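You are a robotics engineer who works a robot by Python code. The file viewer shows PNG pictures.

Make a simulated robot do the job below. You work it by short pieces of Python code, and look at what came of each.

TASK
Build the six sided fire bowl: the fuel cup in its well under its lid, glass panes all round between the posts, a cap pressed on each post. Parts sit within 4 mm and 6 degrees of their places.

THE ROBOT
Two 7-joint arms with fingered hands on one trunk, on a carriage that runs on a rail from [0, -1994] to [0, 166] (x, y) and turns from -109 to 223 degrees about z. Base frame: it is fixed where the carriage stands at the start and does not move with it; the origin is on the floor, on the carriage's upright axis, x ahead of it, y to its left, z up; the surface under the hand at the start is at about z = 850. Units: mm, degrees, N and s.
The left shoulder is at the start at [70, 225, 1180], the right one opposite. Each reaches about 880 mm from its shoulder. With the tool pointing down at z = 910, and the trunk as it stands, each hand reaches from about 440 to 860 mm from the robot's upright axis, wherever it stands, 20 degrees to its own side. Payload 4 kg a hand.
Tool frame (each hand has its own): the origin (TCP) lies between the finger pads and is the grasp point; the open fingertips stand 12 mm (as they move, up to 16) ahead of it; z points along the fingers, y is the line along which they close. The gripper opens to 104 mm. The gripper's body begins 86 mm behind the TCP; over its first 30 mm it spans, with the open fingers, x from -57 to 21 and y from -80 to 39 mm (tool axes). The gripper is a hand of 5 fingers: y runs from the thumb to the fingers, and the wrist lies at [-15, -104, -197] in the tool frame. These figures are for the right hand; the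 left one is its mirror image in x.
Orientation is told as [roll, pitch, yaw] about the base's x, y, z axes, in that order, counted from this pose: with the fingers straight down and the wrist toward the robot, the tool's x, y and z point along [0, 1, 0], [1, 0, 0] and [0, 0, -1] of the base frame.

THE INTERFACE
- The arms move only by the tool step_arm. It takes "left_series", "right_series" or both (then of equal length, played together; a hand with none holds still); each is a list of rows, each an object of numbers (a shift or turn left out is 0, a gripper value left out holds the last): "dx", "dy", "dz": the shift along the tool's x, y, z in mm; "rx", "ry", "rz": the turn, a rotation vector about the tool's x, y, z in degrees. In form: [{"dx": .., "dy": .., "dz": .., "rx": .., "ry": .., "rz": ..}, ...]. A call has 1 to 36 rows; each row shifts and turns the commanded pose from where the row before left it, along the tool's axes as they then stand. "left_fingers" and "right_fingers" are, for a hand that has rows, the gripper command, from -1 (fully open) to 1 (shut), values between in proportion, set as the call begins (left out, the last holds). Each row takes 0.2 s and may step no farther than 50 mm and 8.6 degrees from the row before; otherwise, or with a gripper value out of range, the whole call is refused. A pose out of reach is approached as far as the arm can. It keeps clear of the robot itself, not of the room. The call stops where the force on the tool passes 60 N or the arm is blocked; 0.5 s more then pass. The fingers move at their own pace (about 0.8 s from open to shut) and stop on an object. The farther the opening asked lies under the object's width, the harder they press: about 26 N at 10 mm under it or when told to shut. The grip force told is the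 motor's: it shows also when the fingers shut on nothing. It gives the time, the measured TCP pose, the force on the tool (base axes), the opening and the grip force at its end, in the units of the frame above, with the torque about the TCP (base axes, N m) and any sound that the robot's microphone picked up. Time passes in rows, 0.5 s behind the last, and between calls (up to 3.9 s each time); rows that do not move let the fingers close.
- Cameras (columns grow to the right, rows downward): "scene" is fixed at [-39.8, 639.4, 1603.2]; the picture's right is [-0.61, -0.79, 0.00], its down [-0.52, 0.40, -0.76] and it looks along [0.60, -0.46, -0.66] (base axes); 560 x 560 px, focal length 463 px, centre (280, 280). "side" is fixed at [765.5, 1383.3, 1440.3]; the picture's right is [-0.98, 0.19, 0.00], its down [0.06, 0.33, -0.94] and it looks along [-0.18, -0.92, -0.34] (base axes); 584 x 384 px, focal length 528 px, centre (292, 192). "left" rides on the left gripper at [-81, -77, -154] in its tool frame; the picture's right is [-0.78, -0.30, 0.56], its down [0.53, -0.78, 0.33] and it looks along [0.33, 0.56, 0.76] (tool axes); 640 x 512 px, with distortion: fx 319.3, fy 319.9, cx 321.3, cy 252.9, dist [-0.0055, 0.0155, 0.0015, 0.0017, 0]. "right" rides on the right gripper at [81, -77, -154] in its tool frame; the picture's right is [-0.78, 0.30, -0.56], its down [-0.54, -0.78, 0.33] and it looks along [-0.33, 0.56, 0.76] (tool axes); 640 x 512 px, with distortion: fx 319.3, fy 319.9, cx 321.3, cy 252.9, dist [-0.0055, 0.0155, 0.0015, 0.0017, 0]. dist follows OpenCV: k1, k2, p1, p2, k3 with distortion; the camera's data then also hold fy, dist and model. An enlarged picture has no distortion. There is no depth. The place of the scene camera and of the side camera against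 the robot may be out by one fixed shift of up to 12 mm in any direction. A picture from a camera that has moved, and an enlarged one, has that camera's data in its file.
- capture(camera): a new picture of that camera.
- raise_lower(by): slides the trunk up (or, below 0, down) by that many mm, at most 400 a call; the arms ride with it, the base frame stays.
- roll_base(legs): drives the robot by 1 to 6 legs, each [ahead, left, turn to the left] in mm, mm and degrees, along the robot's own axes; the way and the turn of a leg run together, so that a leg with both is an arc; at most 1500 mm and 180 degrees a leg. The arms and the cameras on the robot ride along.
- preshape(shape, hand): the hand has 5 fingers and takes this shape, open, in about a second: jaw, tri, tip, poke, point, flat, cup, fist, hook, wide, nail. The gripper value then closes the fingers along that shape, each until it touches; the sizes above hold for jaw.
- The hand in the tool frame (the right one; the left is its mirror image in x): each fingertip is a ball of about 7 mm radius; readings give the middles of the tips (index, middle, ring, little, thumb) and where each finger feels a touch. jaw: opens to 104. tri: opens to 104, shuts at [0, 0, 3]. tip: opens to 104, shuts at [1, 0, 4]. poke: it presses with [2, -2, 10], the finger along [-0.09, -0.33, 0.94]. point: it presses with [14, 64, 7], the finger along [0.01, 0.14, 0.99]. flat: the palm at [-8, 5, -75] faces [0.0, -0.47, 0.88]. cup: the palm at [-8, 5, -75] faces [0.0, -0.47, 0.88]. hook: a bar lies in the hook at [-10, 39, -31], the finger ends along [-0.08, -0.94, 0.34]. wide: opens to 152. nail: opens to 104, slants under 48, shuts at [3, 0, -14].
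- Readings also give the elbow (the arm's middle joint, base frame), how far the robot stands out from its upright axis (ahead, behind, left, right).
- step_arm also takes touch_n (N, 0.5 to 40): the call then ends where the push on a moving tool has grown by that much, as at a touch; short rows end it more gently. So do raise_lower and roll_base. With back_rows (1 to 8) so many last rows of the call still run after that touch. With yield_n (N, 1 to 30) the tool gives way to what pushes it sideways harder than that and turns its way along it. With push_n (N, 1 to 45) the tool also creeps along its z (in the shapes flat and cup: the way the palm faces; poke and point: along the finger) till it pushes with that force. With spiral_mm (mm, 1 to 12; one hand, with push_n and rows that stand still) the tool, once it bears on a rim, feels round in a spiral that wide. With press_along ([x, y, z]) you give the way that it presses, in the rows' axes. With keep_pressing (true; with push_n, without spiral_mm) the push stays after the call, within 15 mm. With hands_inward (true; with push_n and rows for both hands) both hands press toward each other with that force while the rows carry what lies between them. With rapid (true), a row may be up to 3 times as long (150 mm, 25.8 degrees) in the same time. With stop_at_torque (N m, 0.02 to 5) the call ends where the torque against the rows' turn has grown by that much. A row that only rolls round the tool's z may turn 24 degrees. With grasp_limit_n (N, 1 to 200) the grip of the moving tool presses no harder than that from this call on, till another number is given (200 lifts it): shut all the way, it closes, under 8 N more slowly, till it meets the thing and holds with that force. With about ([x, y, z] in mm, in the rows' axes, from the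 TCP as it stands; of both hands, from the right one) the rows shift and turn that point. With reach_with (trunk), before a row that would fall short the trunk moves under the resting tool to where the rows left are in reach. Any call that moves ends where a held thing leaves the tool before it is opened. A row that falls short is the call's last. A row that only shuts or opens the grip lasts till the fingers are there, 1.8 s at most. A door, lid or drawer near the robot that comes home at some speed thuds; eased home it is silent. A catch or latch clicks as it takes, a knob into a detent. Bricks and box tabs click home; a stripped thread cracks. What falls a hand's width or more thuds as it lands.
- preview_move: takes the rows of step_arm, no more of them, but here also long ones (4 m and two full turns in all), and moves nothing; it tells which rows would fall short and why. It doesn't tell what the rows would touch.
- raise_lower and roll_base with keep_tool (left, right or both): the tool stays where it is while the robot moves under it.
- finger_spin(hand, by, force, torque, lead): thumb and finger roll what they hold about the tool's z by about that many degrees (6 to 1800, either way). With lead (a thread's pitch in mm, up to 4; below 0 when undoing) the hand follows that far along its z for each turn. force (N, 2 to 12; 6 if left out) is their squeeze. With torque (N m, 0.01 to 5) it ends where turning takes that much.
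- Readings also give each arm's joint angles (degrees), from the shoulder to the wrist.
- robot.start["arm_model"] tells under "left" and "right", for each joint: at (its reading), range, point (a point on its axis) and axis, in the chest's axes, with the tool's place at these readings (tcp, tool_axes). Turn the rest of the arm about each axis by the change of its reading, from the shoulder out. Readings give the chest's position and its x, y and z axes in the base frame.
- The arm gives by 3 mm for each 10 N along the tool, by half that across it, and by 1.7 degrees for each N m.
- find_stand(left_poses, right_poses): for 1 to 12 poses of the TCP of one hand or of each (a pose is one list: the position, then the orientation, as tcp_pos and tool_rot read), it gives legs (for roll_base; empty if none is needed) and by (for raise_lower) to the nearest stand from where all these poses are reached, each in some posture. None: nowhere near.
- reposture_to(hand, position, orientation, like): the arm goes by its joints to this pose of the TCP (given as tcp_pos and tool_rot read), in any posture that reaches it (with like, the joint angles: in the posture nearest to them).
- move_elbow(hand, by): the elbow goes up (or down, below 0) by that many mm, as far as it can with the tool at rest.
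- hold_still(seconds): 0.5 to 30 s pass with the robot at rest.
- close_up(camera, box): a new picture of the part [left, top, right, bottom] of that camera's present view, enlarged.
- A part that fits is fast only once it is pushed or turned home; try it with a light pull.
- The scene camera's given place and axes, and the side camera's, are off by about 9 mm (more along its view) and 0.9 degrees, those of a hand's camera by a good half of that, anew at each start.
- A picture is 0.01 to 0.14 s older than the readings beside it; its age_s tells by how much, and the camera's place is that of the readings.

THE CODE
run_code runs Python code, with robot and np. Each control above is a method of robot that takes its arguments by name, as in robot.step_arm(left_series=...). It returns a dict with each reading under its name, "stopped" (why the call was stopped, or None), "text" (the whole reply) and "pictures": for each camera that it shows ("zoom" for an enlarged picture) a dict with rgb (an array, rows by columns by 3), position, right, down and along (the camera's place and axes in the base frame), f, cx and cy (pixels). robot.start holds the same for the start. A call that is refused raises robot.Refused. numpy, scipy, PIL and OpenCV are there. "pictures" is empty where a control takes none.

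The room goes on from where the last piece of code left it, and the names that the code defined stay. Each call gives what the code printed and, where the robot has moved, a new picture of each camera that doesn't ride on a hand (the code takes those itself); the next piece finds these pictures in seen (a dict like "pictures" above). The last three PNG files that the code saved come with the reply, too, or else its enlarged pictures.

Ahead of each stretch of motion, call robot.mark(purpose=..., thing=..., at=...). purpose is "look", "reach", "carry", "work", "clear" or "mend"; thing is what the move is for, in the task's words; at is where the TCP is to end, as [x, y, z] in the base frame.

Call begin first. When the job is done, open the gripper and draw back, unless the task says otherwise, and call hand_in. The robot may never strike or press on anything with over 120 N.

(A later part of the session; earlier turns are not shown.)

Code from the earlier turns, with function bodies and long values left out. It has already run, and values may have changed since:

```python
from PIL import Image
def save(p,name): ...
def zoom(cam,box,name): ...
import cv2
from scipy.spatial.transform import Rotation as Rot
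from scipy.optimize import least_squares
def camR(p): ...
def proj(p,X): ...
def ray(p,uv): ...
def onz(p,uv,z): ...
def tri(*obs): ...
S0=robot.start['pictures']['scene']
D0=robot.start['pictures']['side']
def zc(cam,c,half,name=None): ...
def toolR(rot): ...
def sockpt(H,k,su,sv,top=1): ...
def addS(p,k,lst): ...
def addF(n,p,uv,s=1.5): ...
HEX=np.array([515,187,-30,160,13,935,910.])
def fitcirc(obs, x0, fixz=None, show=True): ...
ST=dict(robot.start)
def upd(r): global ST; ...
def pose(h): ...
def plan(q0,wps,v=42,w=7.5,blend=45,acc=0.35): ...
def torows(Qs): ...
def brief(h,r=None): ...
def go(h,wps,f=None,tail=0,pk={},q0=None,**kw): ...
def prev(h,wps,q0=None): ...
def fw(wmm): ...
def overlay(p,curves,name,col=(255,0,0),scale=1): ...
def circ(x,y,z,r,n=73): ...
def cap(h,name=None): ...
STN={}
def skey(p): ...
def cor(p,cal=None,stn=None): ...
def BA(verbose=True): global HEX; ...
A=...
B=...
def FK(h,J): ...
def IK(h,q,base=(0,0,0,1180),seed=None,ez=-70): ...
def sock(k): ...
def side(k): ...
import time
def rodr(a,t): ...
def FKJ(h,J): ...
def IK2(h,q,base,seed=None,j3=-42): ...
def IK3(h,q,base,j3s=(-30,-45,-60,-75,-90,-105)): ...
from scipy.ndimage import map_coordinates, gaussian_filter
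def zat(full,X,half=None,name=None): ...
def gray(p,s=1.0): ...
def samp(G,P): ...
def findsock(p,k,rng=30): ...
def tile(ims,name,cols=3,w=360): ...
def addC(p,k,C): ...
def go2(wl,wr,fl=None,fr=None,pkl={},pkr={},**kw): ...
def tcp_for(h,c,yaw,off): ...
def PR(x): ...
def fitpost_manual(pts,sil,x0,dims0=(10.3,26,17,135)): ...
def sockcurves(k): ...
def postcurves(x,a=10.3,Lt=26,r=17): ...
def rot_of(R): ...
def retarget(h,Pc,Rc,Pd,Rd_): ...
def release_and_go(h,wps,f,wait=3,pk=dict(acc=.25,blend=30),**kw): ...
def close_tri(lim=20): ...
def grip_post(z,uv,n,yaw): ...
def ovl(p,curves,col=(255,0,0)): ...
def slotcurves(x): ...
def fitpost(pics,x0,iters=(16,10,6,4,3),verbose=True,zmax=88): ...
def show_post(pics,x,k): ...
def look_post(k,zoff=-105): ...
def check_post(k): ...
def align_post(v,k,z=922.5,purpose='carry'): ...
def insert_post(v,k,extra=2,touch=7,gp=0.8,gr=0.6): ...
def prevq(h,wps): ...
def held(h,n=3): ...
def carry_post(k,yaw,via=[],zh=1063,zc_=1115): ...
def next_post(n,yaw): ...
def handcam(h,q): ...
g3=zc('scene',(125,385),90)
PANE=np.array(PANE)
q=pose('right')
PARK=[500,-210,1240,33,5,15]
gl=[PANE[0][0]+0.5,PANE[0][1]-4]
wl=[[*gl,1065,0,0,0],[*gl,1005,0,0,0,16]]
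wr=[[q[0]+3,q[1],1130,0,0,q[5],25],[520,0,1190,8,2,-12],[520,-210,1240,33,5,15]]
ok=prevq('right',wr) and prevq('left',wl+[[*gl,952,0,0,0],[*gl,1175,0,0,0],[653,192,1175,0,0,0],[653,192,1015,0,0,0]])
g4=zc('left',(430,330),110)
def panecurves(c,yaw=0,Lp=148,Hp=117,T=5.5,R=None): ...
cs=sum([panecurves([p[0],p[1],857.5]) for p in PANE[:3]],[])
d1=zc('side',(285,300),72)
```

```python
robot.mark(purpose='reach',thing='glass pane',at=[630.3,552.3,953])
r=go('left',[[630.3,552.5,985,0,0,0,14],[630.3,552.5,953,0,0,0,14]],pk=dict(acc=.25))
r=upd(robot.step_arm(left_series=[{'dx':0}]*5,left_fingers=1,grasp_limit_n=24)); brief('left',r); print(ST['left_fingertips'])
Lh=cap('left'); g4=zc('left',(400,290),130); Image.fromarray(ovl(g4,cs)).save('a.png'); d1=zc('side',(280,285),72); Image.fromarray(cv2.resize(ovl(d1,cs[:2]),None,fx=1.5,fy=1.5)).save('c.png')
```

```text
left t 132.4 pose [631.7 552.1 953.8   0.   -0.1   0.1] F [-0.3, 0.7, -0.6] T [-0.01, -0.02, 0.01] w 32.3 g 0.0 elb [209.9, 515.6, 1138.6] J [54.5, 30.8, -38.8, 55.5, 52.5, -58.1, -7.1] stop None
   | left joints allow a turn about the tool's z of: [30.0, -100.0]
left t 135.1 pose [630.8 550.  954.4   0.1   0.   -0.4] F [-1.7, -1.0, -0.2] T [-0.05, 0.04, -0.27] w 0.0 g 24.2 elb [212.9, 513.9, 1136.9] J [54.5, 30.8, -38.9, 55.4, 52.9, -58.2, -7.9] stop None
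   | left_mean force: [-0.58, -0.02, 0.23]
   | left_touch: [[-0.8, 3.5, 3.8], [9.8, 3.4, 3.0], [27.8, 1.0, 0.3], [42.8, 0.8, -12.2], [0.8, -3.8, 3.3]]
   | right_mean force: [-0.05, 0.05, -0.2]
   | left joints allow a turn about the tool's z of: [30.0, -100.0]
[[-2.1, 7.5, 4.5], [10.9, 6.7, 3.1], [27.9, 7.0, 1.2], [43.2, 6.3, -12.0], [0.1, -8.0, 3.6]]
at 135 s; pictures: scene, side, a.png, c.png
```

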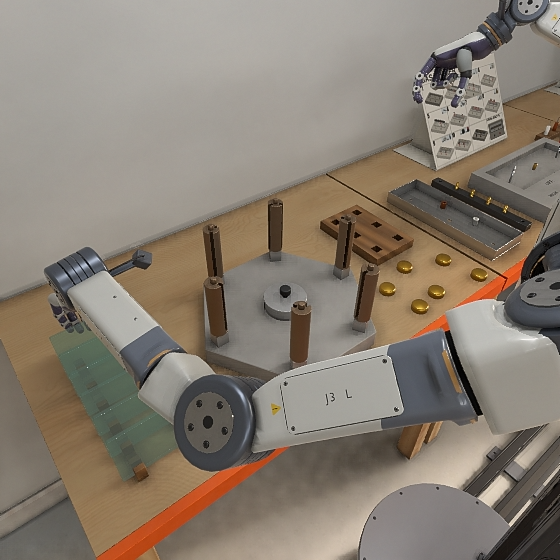

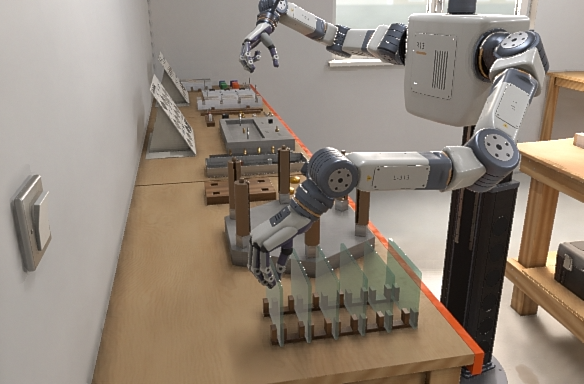

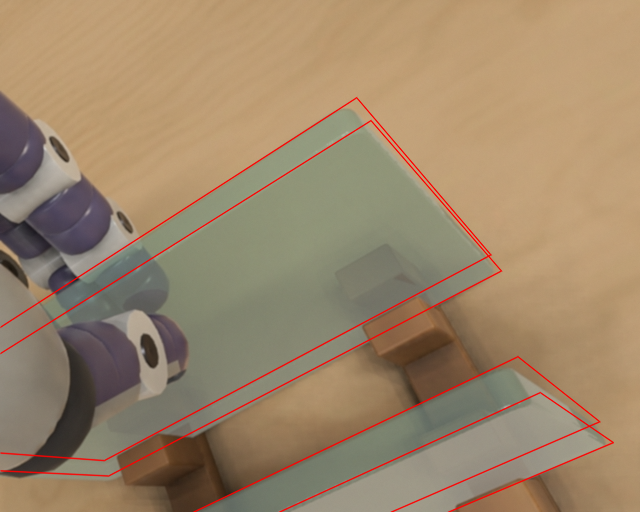

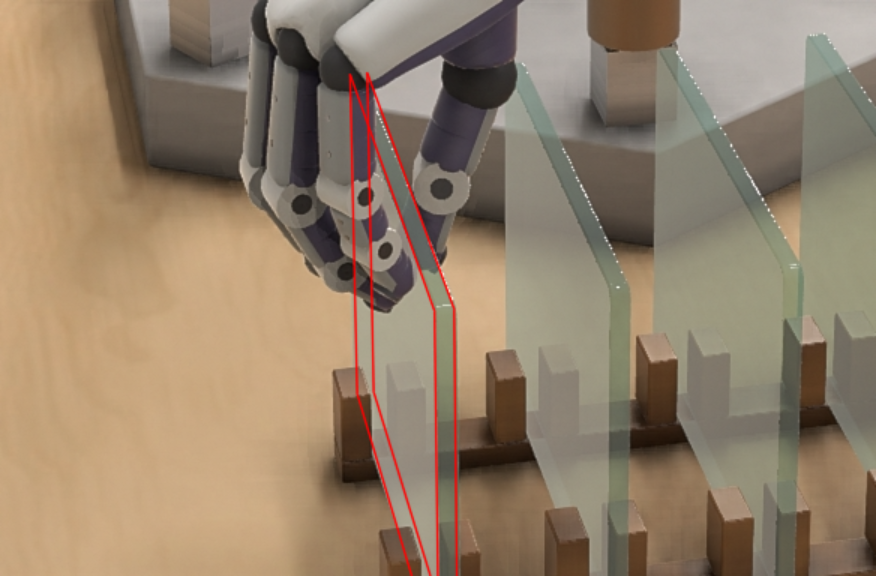

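```python
q=pose('left'); t=side(0)+[0.5,-6]
robot.mark(purpose='carry',thing='glass pane',at=[float(t[0]),float(t[1]),1019])
r=go('left',[[q[0],q[1],990,0,0,-1,10],[q[0],q[1],1185,0,0,-1,28],[*t,1185,0,0,-1,34],[*t,1162,0,0,-1,10]],pk=dict(acc=.18,blend=50),tail=2); print(ST['left_fingertips'])
Li=cap('left','a.png'); Rp=cap('right','b.png'); M=np.r_[side(0),1090]; d1=zat(D0,M,80,'c.png')
```

```text
left t 140.5 pose [ 653.9  191.7 1161.7    0.     0.1   -0.8] F [0.1, 0.0, -2.9] T [-0.03, 0.02, 0.0] w 0.0 g 24.3 elb [327.9, 387.2, 1214.5] J [73.9, 4.3, -52.6, 74.3, 38.2, -88.7, 35.7] stop None
   | left_mean force: [0.08, -0.27, -2.75]
   | left_touch: [[-5.2, 4.9, 4.3], [11.3, 2.6, 2.7], [26.8, 0.2, 0.0], -, [1.6, -2.9, 3.0]]
   | right_mean force: [-0.02, -0.06, -0.36]
   | left joints allow a turn about the tool's z of: [80.0, -80.0]
[[-5.1, 9.8, 3.9], [12.5, 7.3, 3.2], [28.5, 4.8, -0.8], [42.2, 4.8, -12.8], [2.1, -7.1, 2.9]]
at 141 s; pictures: scene, side, a.png, b.png, c.png
```

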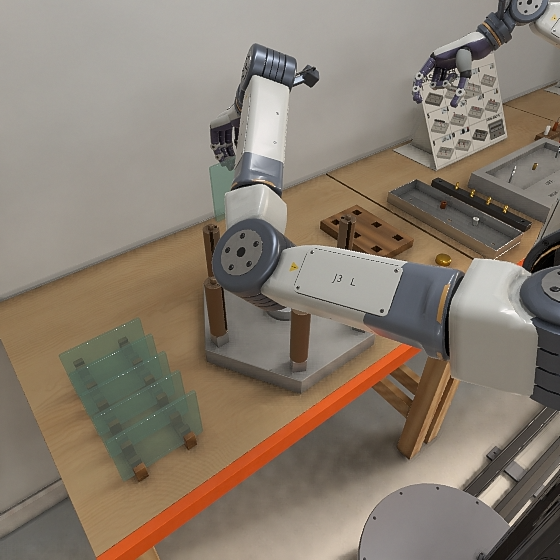

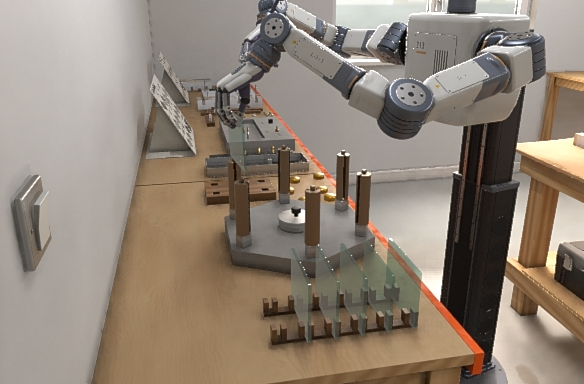

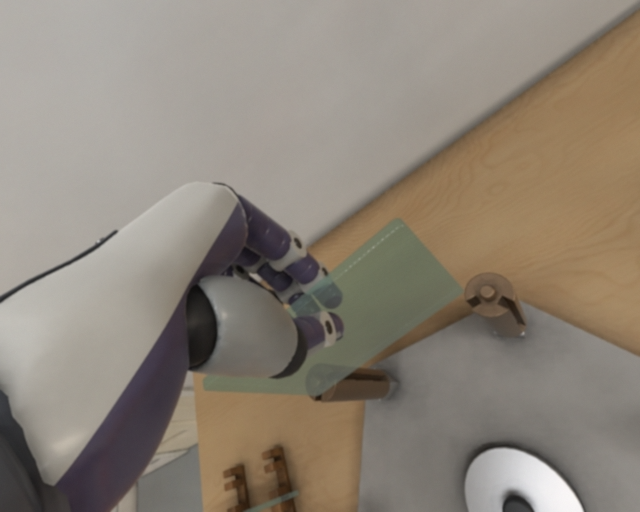

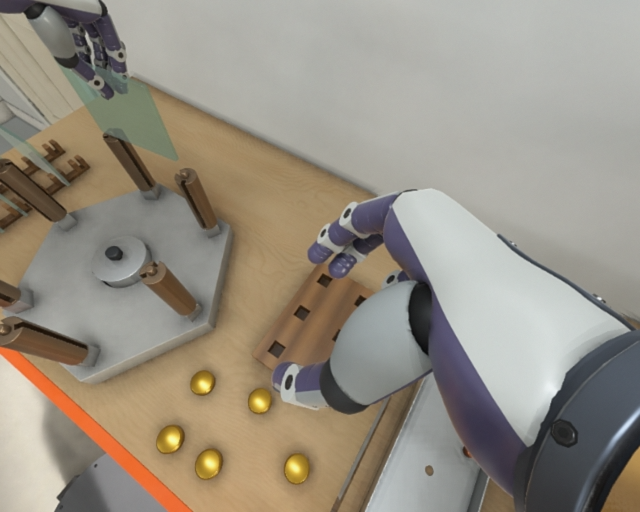

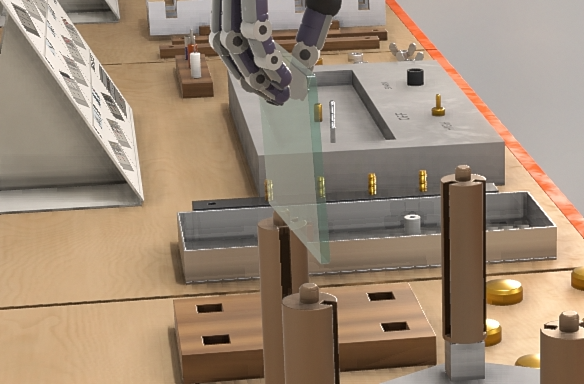

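```python
u1=zc('left',(455,275),75,'a.png'); u2=zc('left',(275,370),85,'b.png'); u3=zc('right',(135,135),90,'c.png')
```

```text
at 141 s; pictures: a.png, b.png, c.png
```

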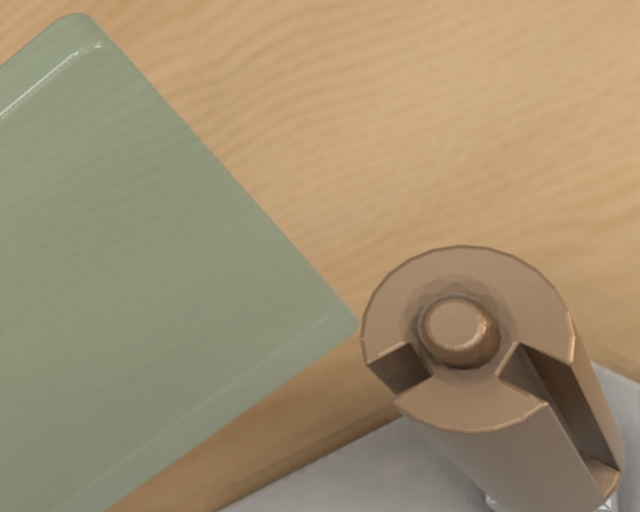

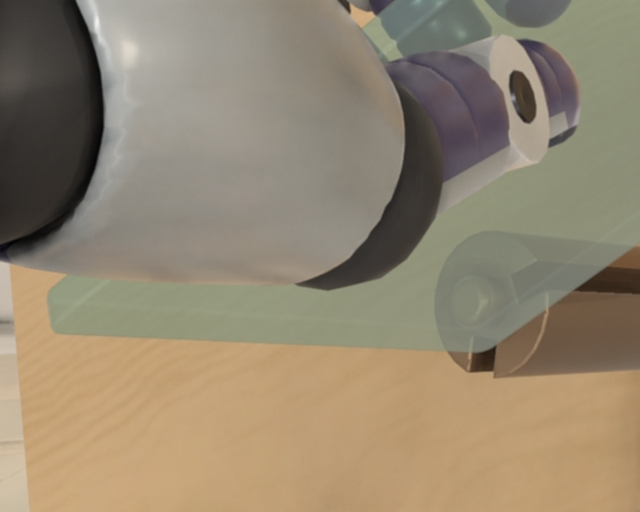

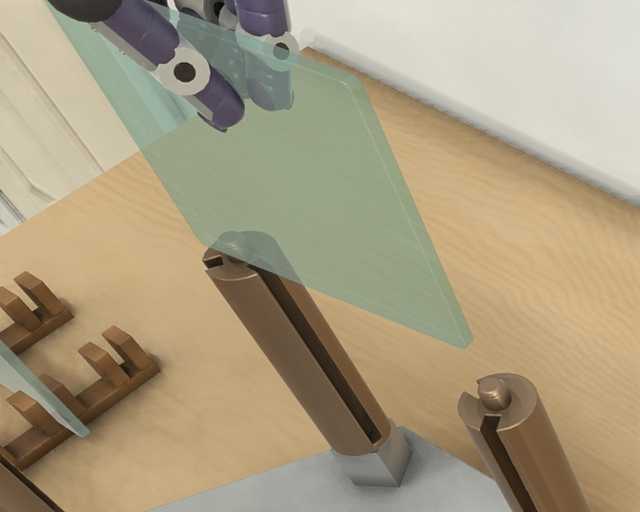

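```python
u4=zat(D0,np.r_[side(0),1105],68,'a.png'); u5=zc('scene',(222,205),50,'b.png')
```

```text
at 141 s; pictures: a.png, b.png
```

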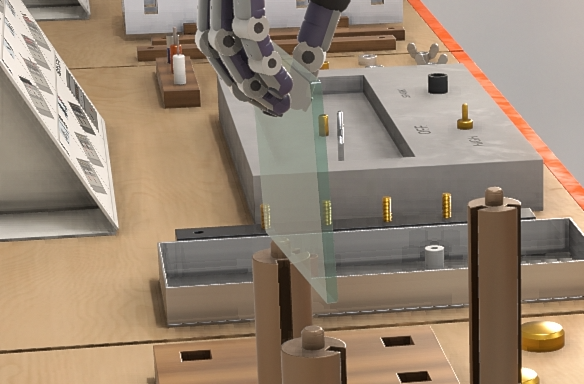

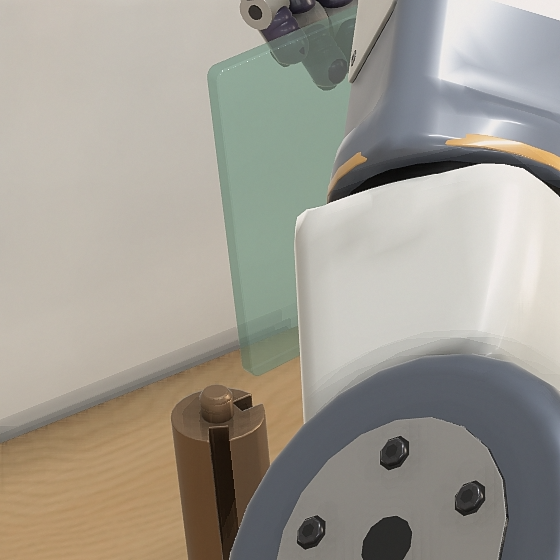

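```python
POST=np.array([[*sock(k),0.] for k in range(6)]); POSTSD=np.full(6,1.5); ZTOP=1043.8; DIM=np.array([147.,117.,5.7])
def colr(im,P): return np.stack([samp(im[...,c],P) for c in range(3)],-1)
def brown(c):
    s=c.sum(-1)+1e-6; return np.clip(((c[...,0]-c[...,2])/s-0.07)/0.06,0,1)*np.clip((190-c[...,0])/25,0,1)
def green(c): return (c[...,1]-c[...,0])/(c.sum(-1)+1e-6)
def isgreen(c): return np.clip((np.minimum(c[...,1]-c[...,0]+8,c[...,1]-c[...,2])/(c.sum(-1)+1e-6)-0.012)/0.015,0,1)
def postW(k,pp,P,zt):
    R=rodr([0,0,1],np.radians(HEX[2]+60*k+180+pp[2])); W=P@R.T; s=sock(k); fr=((W[:,2]+zt-900)/(zt-900))[:,None]
    return np.c_[W[:,:2]+s+(pp[:2]-s)*fr,W[:,2]+zt]
def post_model(k,pp,cpos):
    R=rodr([0,0,1],np.radians(HEX[2]+60*k+180+pp[2])); e=R.T@(cpos-np.r_[pp[:2],ZTOP]); r=17.; Z=np.array([0,0,1.]); out=[]
    ph=np.arctan2(e[1],e[0]); al=np.arccos(r/np.hypot(e[0],e[1])); ins=lambda an,w:min(abs((np.degrees(an)-t+180)%360-180) for t in(60,-60))<w
    for s in(1,-1):
        an=ph+s*al; n=np.array([np.cos(an),np.sin(an),0])
        if ins(an,12): continue
        for z in np.linspace(-70,-3,12): out.append((n*r+[0,0,z],Z,n,0))
    el=np.arctan2(e[2],np.hypot(e[0],e[1]))
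    for an in ph+np.pi+np.linspace(-1.45,1.45,20):
        if ins(an,18) or (el<0.8 and abs(np.sin(an-ph))<0.45): continue
        n=np.array([np.cos(an),np.sin(an),0]); out.append((n*r,np.cross(Z,n),n,0))
    for s in(60,-60):
        if np.cos(np.radians(s)-ph)>0.6:
            for sg in(1,-1):
                t=np.radians(s+sg*13.3); n=np.array([np.cos(t),np.sin(t),0])
                for z in np.linspace(-70,-4,8): out.append((n*r+[0,0,z],Z,-sg*np.cross(Z,n),1))
    return [np.array(v) for v in zip(*out)]
def pane_model(x,dim,cpos):
    e=PR(x).T@(cpos-x[:3])-[0,0,dim[1]/2]; h=np.array([dim[2],dim[0],dim[1]])/2; out=[]; I=np.eye(3)
    for ax,(i,j) in((1,(0,2)),(2,(0,1))):
        for si in(1,-1):
            for sj in(1,-1):
                if (si*e[i]>h[i])!=(sj*e[j]>h[j]):
                    for t in np.linspace(-.92,.92,30): out.append((si*I[i]+sj*I[j]+t*I[ax],I[ax],si*I[i]+sj*I[j],2))
    return [np.array(v) for v in zip(*out)]
def paneW(x,dim,P): return x[:3]+(P*np.array([dim[2],dim[0],dim[1]])/2+[0,0,dim[1]/2])@PR(x).T
def jointfit(pics,x0,iters=(5,3.5,2.2,1.5,1.0),fitdim=False,x0sd=(10,10,4,5,5,10),commit=True,ks=range(6)):
    global POST,DIM,ZTOP
    IM=[gaussian_filter(np.asarray(p['rgb'],float),(0.9,0.9,0)) for p in pics]; hp=x0 is not None
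    keys={p['cam']:skey(p) for p in pics if p['cam'] in('left','right')}
    v0=np.r_[x0 if hp else np.zeros(6),DIM,POST.ravel(),ZTOP,np.zeros(12)]; v=v0.copy()
    for c,o in(('left',28),('right',34)):
        if c in keys and keys[c] in STN: v[o:o+6]=STN[keys[c]]
    sd=np.r_[x0sd,np.full(3,2. if fitdim else 0.02),np.c_[POSTSD,POSTSD,np.full(6,1.5)].ravel(),0.3,[.9,.9,.9,.25,.25,.25]*2]
    def cams(v):
        st={keys[c]:v[o:o+6] for c,o in(('left',28),('right',34)) if c in keys}; return [cor(p,None,st) for p in pics]
    def W(v,k,P): return paneW(v[:6],v[6:9],P) if k<0 else postW(k,v[9+3*k:12+3*k],P,v[27])
    for rng in iters:
        obs=[]
        for ip,(p,c,im) in enumerate(zip(pics,cams(v),IM)):
            h,w=im.shape[:2]
            for k in ([-1] if hp else [])+list(ks):
                P,T,O,S=pane_model(v[:6],v[6:9],c['position']) if k<0 else post_model(k,v[9+3*k:12+3*k],c['position'])
                X=W(v,k,P); dep=(X-c['position'])@c['along']
                if dep.min()<30: continue
                u=proj(c,X); m=(u[:,0]>4)&(u[:,0]<w-4)&(u[:,1]>4)&(u[:,1]<h-4)
                if m.sum()<4: continue
                P,T,O,S,u,dep=P[m],T[m],O[m],S[m],u[m],dep[m]
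                t=proj(c,W(v,k,P+T*.01))-u; n=np.stack([-t[:,1],t[:,0]],1); n/=np.linalg.norm(n,axis=1)[:,None]
                o=u-proj(c,W(v,k,np.zeros((1,3)))) if k<0 else proj(c,W(v,k,P+O*.1))-u; n*=np.sign((n*o).sum(1))[:,None]
                sc=c['f']/dep; Q=u[:,None]+(np.linspace(-rng,rng,61)[None,:]*sc[:,None])[...,None]*n[:,None]; N=n[:,None]
                ci,co,ci3,co3=colr(im,Q-N*1.3),colr(im,Q+N*1.3),colr(im,Q-N*3),colr(im,Q+N*3)
                if k<0: g=(green(ci)-green(co))*600*isgreen(ci3)
                else:
                    g=np.linalg.norm(ci-co,axis=-1)*brown(ci3)*(1.05-0.6*brown(co3))*((ci.sum(-1)<co.sum(-1))|(brown(co3)<.3))
                    g=np.where(S[:,None]==1,(ci.sum(-1)-co.sum(-1))/(co.sum(-1)+30)*60*brown(ci3),g)
                i=g.argmax(1); j=np.arange(len(u)); ok=(g[j,i]>8)&(i>0)&(i<60)
                if ok.sum()>2: obs.append((ip,k,P[ok],n[ok],Q[j,i][ok],np.hypot(0.9,0.25*sc[ok])))
        def res(v,parts=False):
            C=cams(v); o=[((proj(C[ip],W(v,k,P))-E)*n).sum(1)/s for ip,k,P,n,E,s in obs]
            if parts: return o
            r=np.concatenate(o); fs=max(1,rng); return np.r_[np.sign(r)*fs*np.sqrt(np.log1p((r/fs)**2))*0.5,(v-v0)/sd]
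        s=least_squares(res,v,x_scale=np.minimum(sd,1),max_nfev=8); v=s.x
    o=res(v,True); stat={}
    for (ip,k,*_),r in zip(obs,o): e=stat.setdefault((pics[ip]['cam'],'pane' if k<0 else 'post'),[0,0]); e[0]+=int((np.abs(r)<1.2).sum()); e[1]+=len(r)
    e=np.sqrt(np.diag(np.linalg.inv(s.jac.T@s.jac))); print(stat)
    if hp: print('pane',v[:6],'+-',e[:6],'dim',v[6:9])
    print('post lean',(v[9:27].reshape(6,3)-np.array([[*sock(k),0] for k in range(6)])).round(1).tolist(),'ztop',v[27].round(1),'stn',v[28:].round(1))
    if commit:
        POST=v[9:27].reshape(6,3).copy(); ZTOP=v[27]
        if fitdim: DIM=v[6:9].copy()
        for c,o in(('left',28),('right',34)):
            if c in keys: STN[keys[c]]=v[o:o+6].copy()
    return v[:6]
def topcurves(k):
    P=[];
    for a0,a1 in((73.3,286.7),(-46.7,46.7)):
        P+=[[17*np.cos(t),17*np.sin(t),0] for t in np.radians(np.linspace(a0,a1,25))]; s=np.radians(a1+13.3); u=np.array([np.cos(s),np.sin(s),0]); w=np.array([-u[1],u[0],0]); P+=[u*7.8-w*3.95,u*7.8+w*3.95]
    P.append(P[0]); return [postW(k,POST[k],np.array(P),ZTOP)]
def allcurves(x):
    return (panecurves(x[:3],R=PR(x),Lp=DIM[0],Hp=DIM[1],T=DIM[2]) if x is not None else [])+sum([topcurves(k) for k in range(6)],[])
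def inview(full,X,m=0):
    c=cor(full); u=proj(c,X)[0]; h,w=full['rgb'].shape[:2]; return (np.array(X)-c['position'])@c['along']>30 and -m<u[0]<w+m and -m<u[1]<h+m
def pane_pics(k,zb):
    Lx=cap('left'); Rx=cap('right'); a,b=np.r_[sock(k),1044],np.r_[sock(k+1),1044]; mid=np.r_[side(k),zb+50]; ps=[]
    ea,eb=a+(b-a)*.07,b+(a-b)*.07
    for X,hf in((ea+[0,0,10],62),(eb+[0,0,10],62),(np.r_[side(k),zb+75],190)): ps.append(zat(Lx,X,hf))
    for X,hf in((ea+[0,0,15],54),(eb+[0,0,15],54),(mid,110)):
        if inview(Rx,X,20): ps.append(zat(Rx,X,hf))
    for j in range(6):
        if j not in(k%6,(k+1)%6) and inview(Rx,np.r_[sock(j),1030],-10): ps.append(zat(Rx,np.r_[sock(j),1020],54))
    ps+=[zat(D0,mid-[0,0,20],70),zat(D0,ea+[0,0,10],49),zat(D0,eb+[0,0,10],49),zat(S0,mid-[0,0,25],62),zat(S0,[510,196,1020],100),zat(D0,[510,196,1010],90)]
    return ps
def show_pane(ps,x):
    cv=allcurves(x); tile([ovl(p,cv) for p in ps[:2]],'a.png',cols=2,w=560)
    sel=[ps[3],ps[4],ps[-6],ps[-3]]; tile([ovl(p,cv) for p in sel],'b.png',cols=2,w=520)
ps=pane_pics(0,1065); t0=time.time()
xp=jointfit(ps,np.array([655,197,1065,0,0,7.]),iters=(9,6,4,2.5,1.5,1.0),fitdim=True); print(time.time()-t0); show_pane(ps,xp)
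```

```text
{('left', 'pane'): [165, 165], ('left', 'post'): [93, 113], ('right', 'pane'): [203, 205], ('right', 'post'): [193, 241], ('side', 'pane'): [108, 114], ('side', 'post'): [304, 378], ('scene', 'pane'): [83, 84], ('scene', 'post'): [130, 140]}
pane [ 650.54  198.64 1063.86   -0.09    2.37    7.27] +- [0.14 0.24 0.41 0.12 0.11 0.11] dim [146.52 117.33   5.61]
post lean [[0.2, 0.2, -0.3], [0.5, 0.1, 1.0], [0.6, 0.8, -0.0], [0.6, 0.6, -0.2], [0.6, 0.2, 0.9], [0.5, 0.5, -1.4]] ztop 1043.7 stn [ 1.6 -0.2  0.5  0.   0.2 -0.1 -1.1 -0.4  0.5  0.1 -0.1 -0.3]
6.5358099937438965
at 141 s; pictures: a.png, b.png
```

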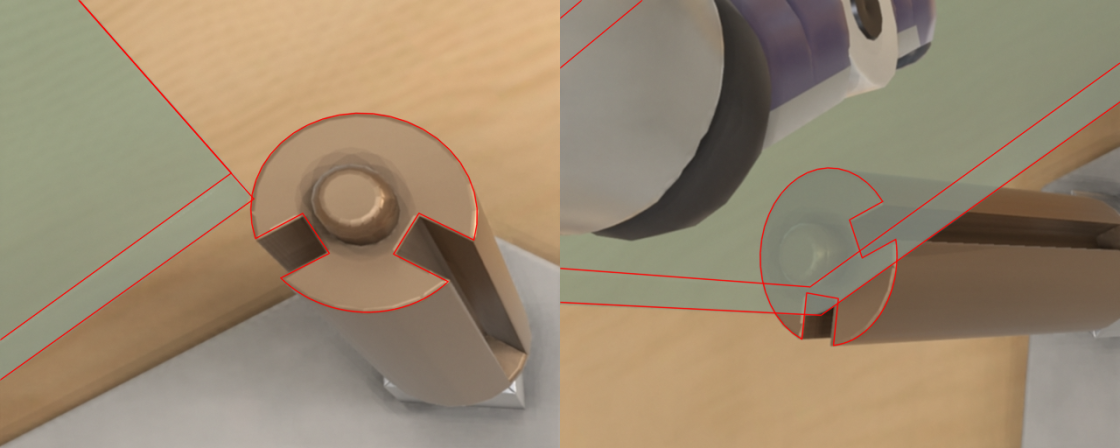

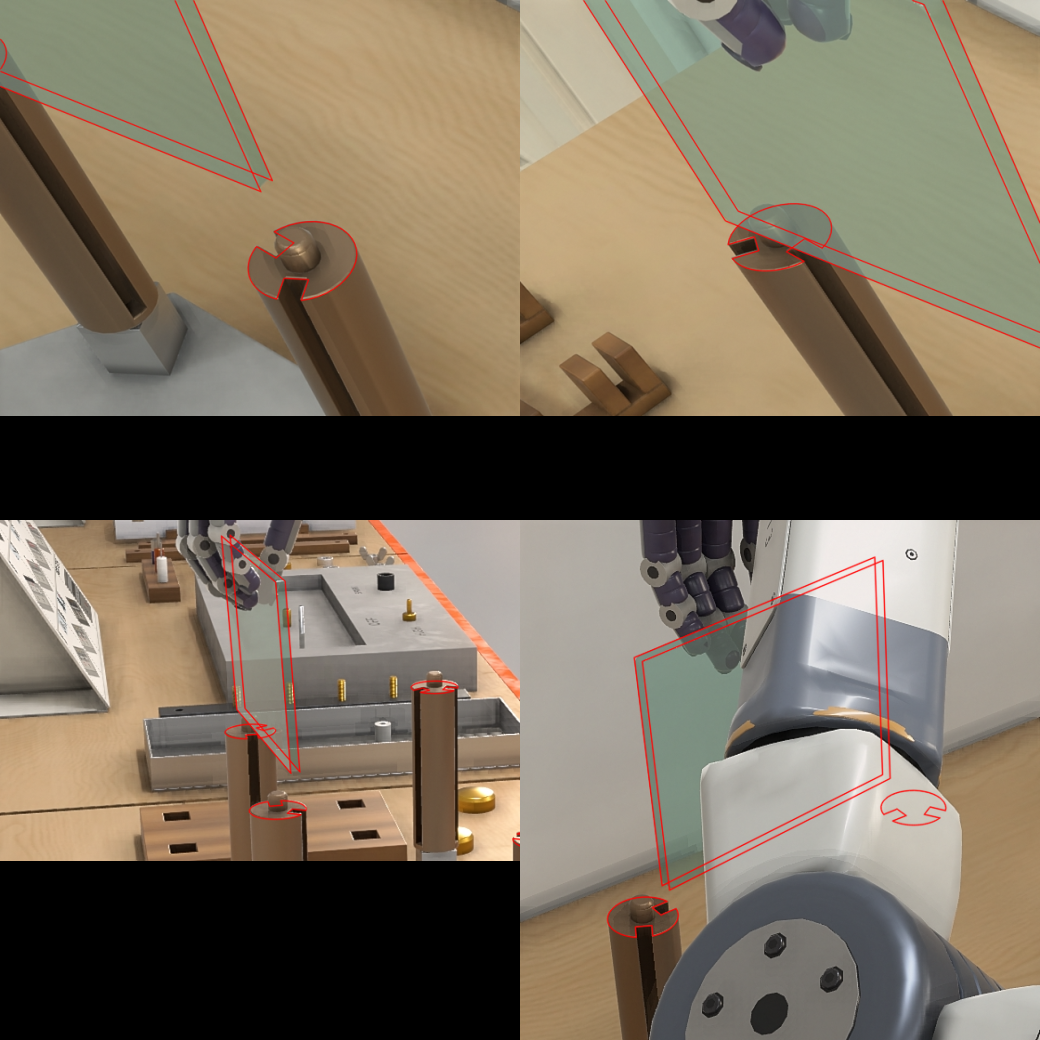

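```python
POSTSD[:]=0.6
def pane_goal(k,yawref):
    a,b=POST[k%6,:2],POST[(k+1)%6,:2]; d=b-a; yaw=np.degrees(np.arctan2(d[1],d[0]))-90; yaw=yawref+((yaw-yawref+90)%180-90); return (a+b)/2,yaw
def pane_err(x,k):
    c,yaw=pane_goal(k,x[5]); Rg=rodr([0,0,1],np.radians(yaw)); E=(paneW(x,DIM,np.array([[0,-1,-1],[0,1,-1.]]))-np.r_[c,ZTOP])@Rg
    print('ends: across',E[:,0],'along',E[:,1].mean().round(2),'above top',E[:,2],'tilt',Rot.from_matrix(Rg.T@PR(x)).as_rotvec(degrees=True)); return E
def align_pane(x,k,z=1048.5,purpose='carry'):
    c,yaw=pane_goal(k,x[5]); a=retarget('left',x[:3],PR(x),np.r_[c,z],rodr([0,0,1],np.radians(yaw))); print('to',a); q=pose('left')
    robot.mark(purpose=purpose,thing='glass pane',at=[float(a[0]),float(a[1]),float(a[2]-z+921)])
    m=a.copy(); m[2]=max(a[2],min(q[2]-2,a[2]+9))
    go('left',[[*m,4],[*a,4]] if m[2]>a[2]+1 else [[*a,2]],tail=2,pk=dict(blend=3,w=2.5,acc=.2)); return np.r_[c,z,0,0,yaw]
pane_err(xp,0)
x0=align_pane(xp,0); ps=pane_pics(0,1048); xp=jointfit(ps,x0); pane_err(xp,0); show_pane(ps,xp)
```

```text
ends: across [  6.74 -12.11] along 2.61 above top [19.89 20.44] tilt [0.06 2.37 7.39]
to [ 651.63  189.09 1146.39    0.12   -2.27   -8.2 ]
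left t 143.0 pose [ 652.2  187.5 1145.9    0.    -2.3   -8.1] F [-0.2, -0.1, -2.8] T [0.0, 0.0, -0.04] w 0.0 g 24.3 elb [316.9, 399.5, 1199.4] J [70.9, 6.5, -52.5, 77.4, 39.7, -83.8, 30.0] stop None
   | left_mean force: [0.3, -0.16, -2.44]
   | left_touch: [[-8.1, 4.8, 3.7], [11.0, 2.3, 2.4], [27.6, -1.3, 0.6], [41.0, -1.1, -13.2], [1.0, -3.8, 3.1]]
   | right_mean force: [0.09, -0.27, -0.09]
   | left joints allow a turn about the tool's z of: [80.0, -90.0]
{('left', 'pane'): [169, 171], ('left', 'post'): [123, 145], ('right', 'pane'): [211, 215], ('right', 'post'): [204, 250], ('side', 'pane'): [127, 131], ('side', 'post'): [304, 362], ('scene', 'pane'): [85, 85], ('scene', 'post'): [151, 164]}
pane [ 654.24  194.18 1048.57   -0.51   -0.31   -0.75] +- [0.11 0.17 0.22 0.12 0.08 0.07] dim [146.52 117.33   5.61]
post lean [[0.2, 0.3, 0.8], [0.5, 0.1, 0.8], [0.5, 0.6, -0.0], [0.6, 0.6, -0.3], [0.5, 0.2, 1.4], [0.5, 0.6, -1.8]] ztop 1043.8 stn [ 1.9 -1.3  1.6  0.   0.  -0.1 -1.4 -0.   0.1  0.2 -0.  -0.2]
ends: across [0.23 1.84] along -1.89 above top [5.46 4.17] tilt [-0.51 -0.32 -0.63]
at 143 s; pictures: scene, side, a.png, b.png
```

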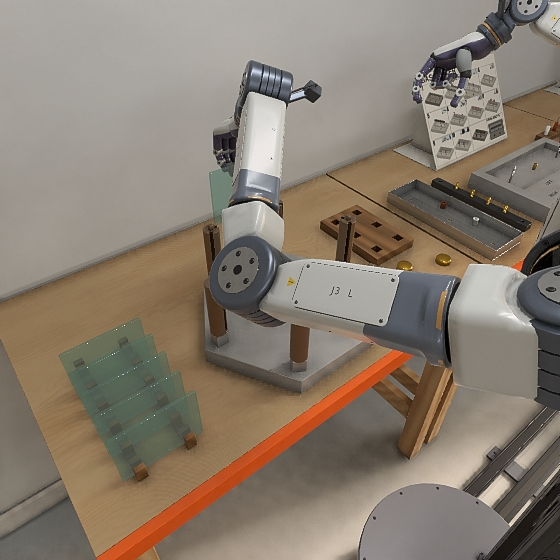

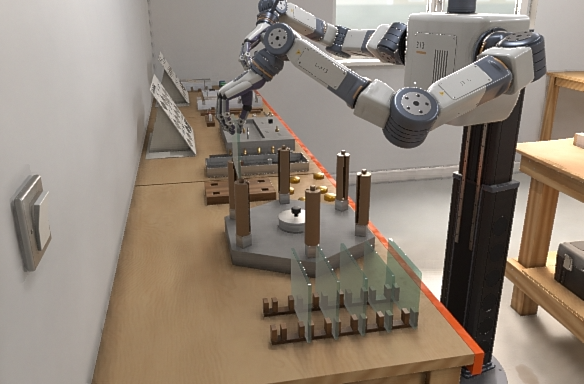

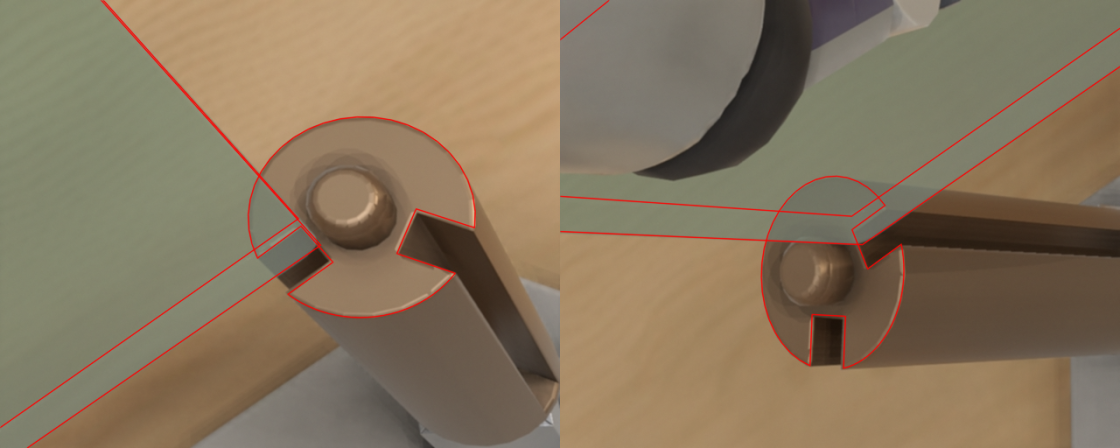

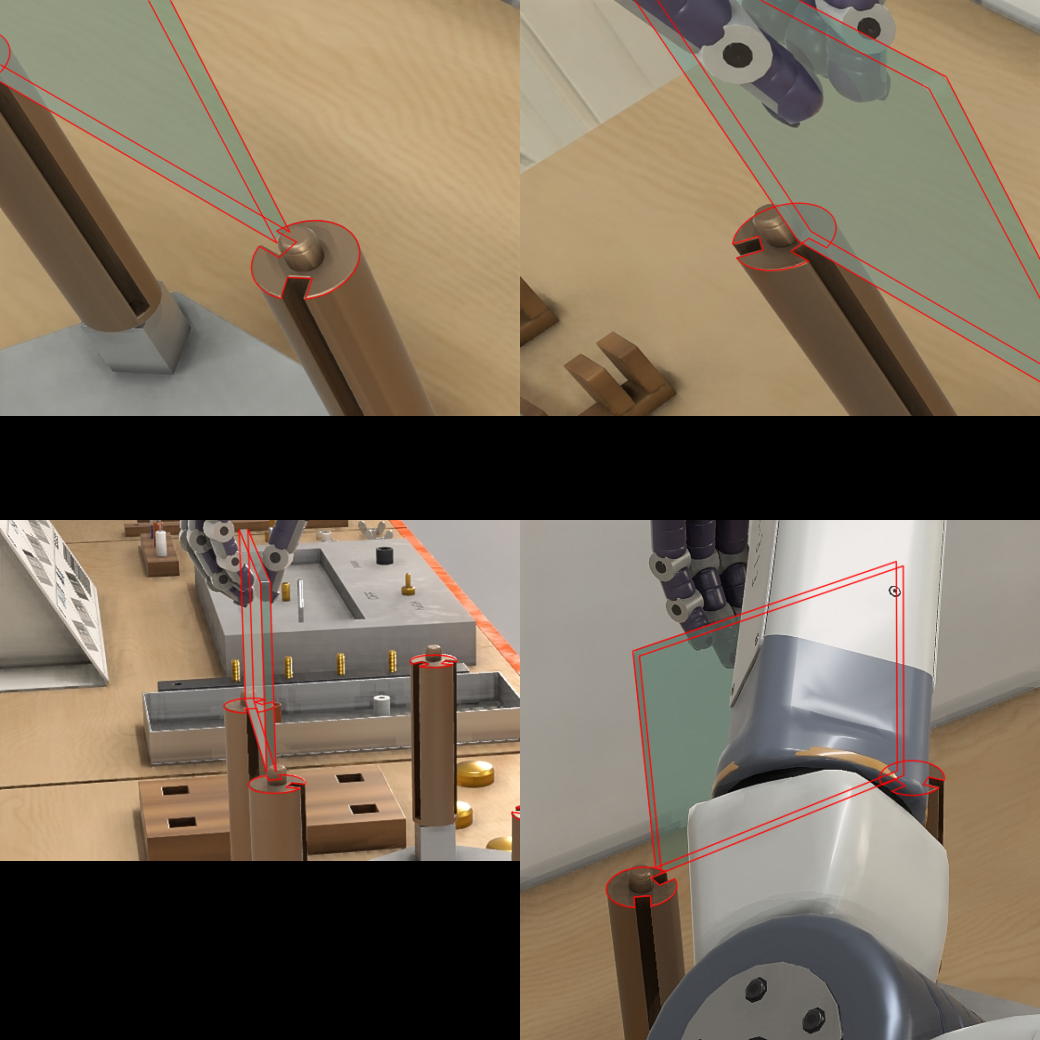

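```python
def insert_pane(x,k,g=0.8,touch=5,zend=919.5):
    c,yaw=pane_goal(k,x[5]); R=PR(x); Rg=rodr([0,0,1],np.radians(yaw)); Rd_=Rot.from_rotvec(g*Rot.from_matrix(Rg@R.T).as_rotvec()).as_matrix()@R
    s=x[:2]+g*(c-x[:2]); z1=min(x[2],1047.5); q=pose('left'); sb=s+(side(k)+0.3-c)*0.5
    a=retarget('left',x[:3],R,np.r_[s,z1],Rd_); b=retarget('left',x[:3],R,np.r_[sb,zend],Rd_); print('to',a,b)
    robot.mark(purpose='carry',thing='glass pane',at=[float(b[0]),float(b[1]),float(b[2]+2)])
    Qs=[q,q*.4+a*.6,a]; dz=a[2]-b[2]; ds=np.cumsum([1,1.5,2,2.5,3.5]); n=int(np.ceil((dz-ds[-1]-3)/5)); ds=np.r_[ds,np.linspace(ds[-1],dz-3,n+1)[1:],dz]
    Qs+=[a+(b-a)*d/dz for d in ds]; rows=torows(np.array(Qs)); assert len(rows)<=36,len(rows)
    r=upd(robot.step_arm(left_series=rows,touch_n=touch)); brief('left',r); zb=x[2]+pose('left')[2]-q[2]; print('pane bottom about',zb)
    return np.r_[c,zb,0,0,yaw]
x0=insert_pane(xp,0)
ps=pane_pics(0,x0[2]); xp=jointfit(ps,x0); pane_err(xp,0); show_pane(ps,xp)
```

```text
to [ 651.87  188.31 1144.79    0.37   -1.99   -7.61] [ 651.86  188.36 1016.79    0.37   -1.99   -7.61]
left t 145.1 pose [ 652.7  188.2 1138.8    0.4   -2.1   -7.7] F [1.5, 0.6, 0.0] T [-0.01, -0.04, 0.03] w 0.0 g 24.6 elb [314.9, 398.6, 1194.9] J [70.3, 6.4, -52.9, 77.5, 38.9, -83.6, 30.3] stop stopped in row 8 (left hand): the force on the tool changed by as much as was asked; the commanded pose now lies on the row's line, as far along as the tool got
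   | left_touch: [[-6.5, 4.1, 3.9], [10.6, 1.4, 5.4], [26.1, -0.7, -0.2], -, [-0.6, -2.4, 3.4]]
   | left joints allow a turn about the tool's z of: [80.0, -90.0]
   | stopped in row 8 (left hand): the force on the tool changed by as much as was asked; the commanded pose now lies on the row's line, as far along as the tool got
pane bottom about 1041.4729063524042
{('left', 'pane'): [152, 152], ('left', 'post'): [113, 139], ('right', 'pane'): [207, 208], ('right', 'post'): [190, 247], ('side', 'pane'): [112, 112], ('side', 'post'): [302, 358], ('scene', 'pane'): [81, 82], ('scene', 'post'): [153, 166]}
pane [ 659.32  187.79 1041.08   -3.54   -3.81    1.1 ] +- [0.12 0.2  0.24 0.14 0.08 0.07] dim [146.51 117.33   5.61]
post lean [[0.0, -2.1, 1.2], [0.5, 0.2, 0.9], [0.5, 0.5, -0.0], [0.6, 0.7, -0.4], [0.7, 0.2, 2.0], [0.5, 0.5, -2.1]] ztop 1043.7 stn [ 1.1  0.3  0.9  0.3  0.   0.1 -1.8 -0.1  0.1  0.2 -0.  -0.3]
ends: across [7.54 4.88] along -7.1 above top [ 1.98 -7.23] tilt [-3.57 -3.78  1.16]
at 145 s; pictures: scene, side, a.png, b.png
```

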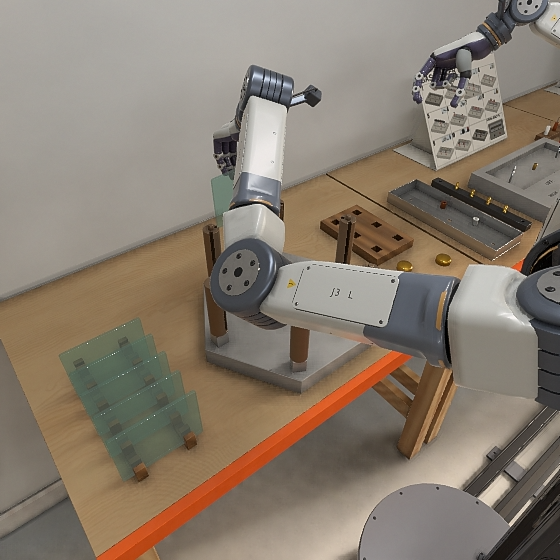

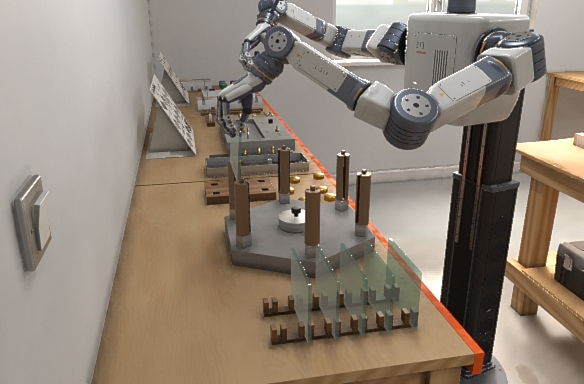

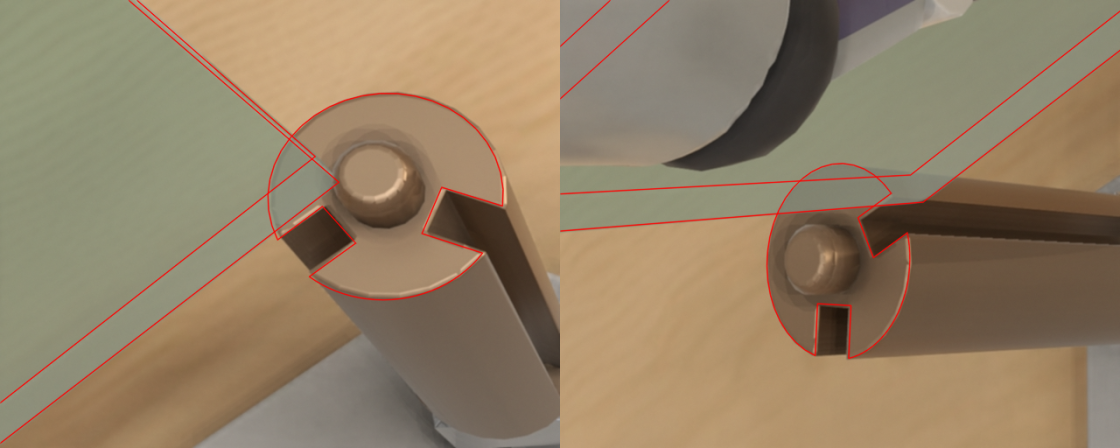

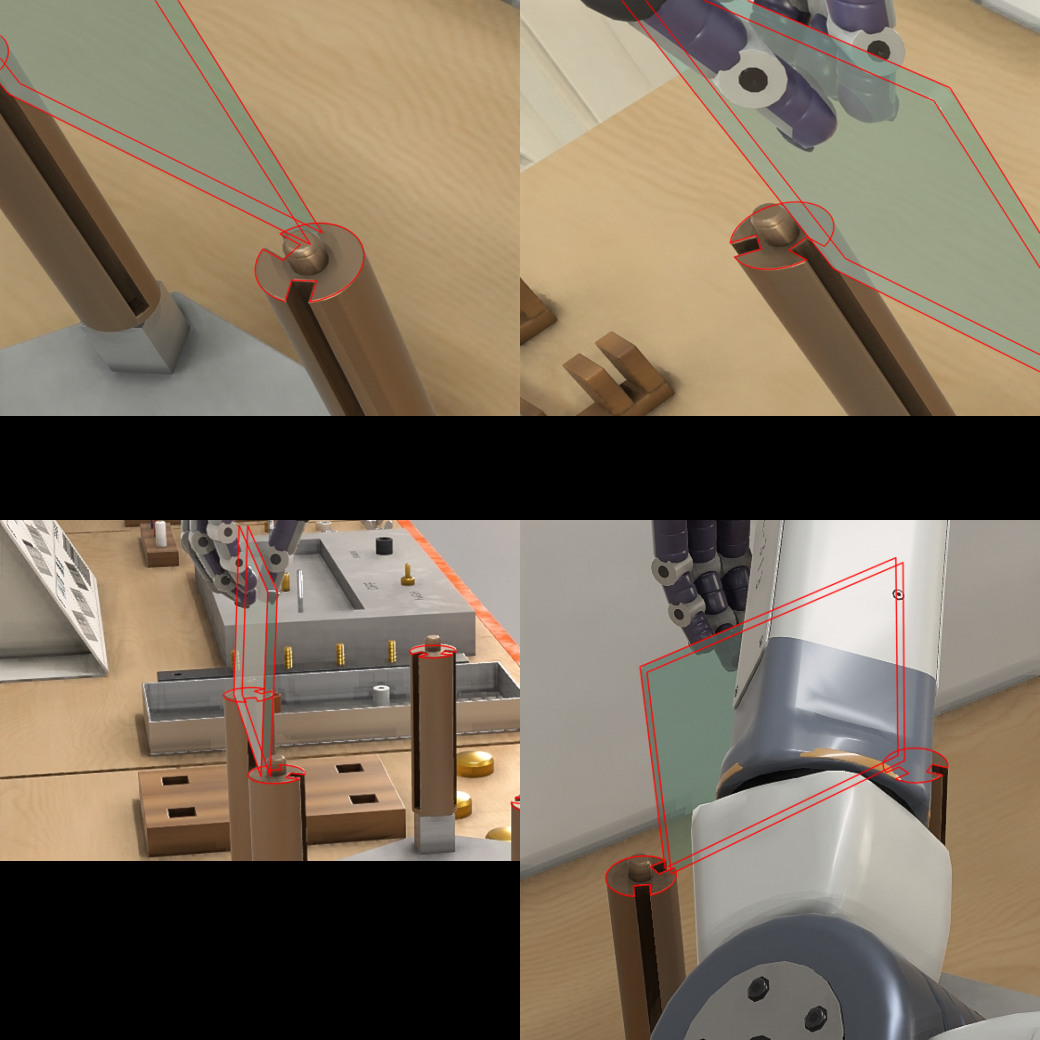

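```python
q=pose('left'); robot.mark(purpose='mend',thing='glass pane',at=[float(q[0]),float(q[1]),float(q[2]+13)])
a=q.copy(); a[2]+=13; go('left',[[*a,4]],tail=1)
x0=xp.copy(); x0[2]+=13
POSTSD[:]=[1.5,0.8,.5,.5,.5,.5]
ps=pane_pics(0,x0[2]); xp=jointfit(ps,x0,iters=(9,6,4,2.5,1.5,1.0)); pane_err(xp,0); show_pane(ps,xp)
```

```text
left t 146.5 pose [ 650.5  189.6 1152.2    0.4   -2.1   -7.7] F [-0.1, 0.7, -2.5] T [-0.01, -0.04, 0.0] w 0.0 g 23.7 elb [320.0, 398.4, 1202.9] J [71.5, 6.1, -52.3, 77.3, 39.5, -84.9, 30.1] stop None
   | left_touch: [[-5.3, 3.8, 4.3], [11.0, 1.5, 4.2], [26.6, -1.5, 0.1], -, [0.0, -3.0, 3.3]]
   | left joints allow a turn about the tool's z of: [80.0, -90.0]
{('left', 'pane'): [166, 167], ('left', 'post'): [118, 139], ('right', 'pane'): [206, 210], ('right', 'post'): [185, 251], ('side', 'pane'): [99, 105], ('side', 'post'): [294, 352], ('scene', 'pane'): [82, 82], ('scene', 'post'): [141, 156]}
pane [ 655.61  189.6  1053.74   -2.87   -1.91    2.43] +- [0.12 0.18 0.22 0.12 0.08 0.07] dim [146.52 117.33   5.61]
post lean [[0.3, 0.3, 0.8], [0.5, 0.3, 1.0], [0.5, 0.4, -0.0], [0.7, 0.7, -0.6], [0.8, 0.2, 2.1], [0.5, 0.6, -2.2]] ztop 1043.7 stn [ 1.3 -1.2  0.5  0.   0.1 -0.1 -1.5 -0.6  0.6  0.2 -0.  -0.2]
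ends: across [ 5.44 -0.75] along -6.56 above top [13.8   6.26] tilt [-2.91 -1.85  2.47]
at 147 s; pictures: scene, side, a.png, b.png
```

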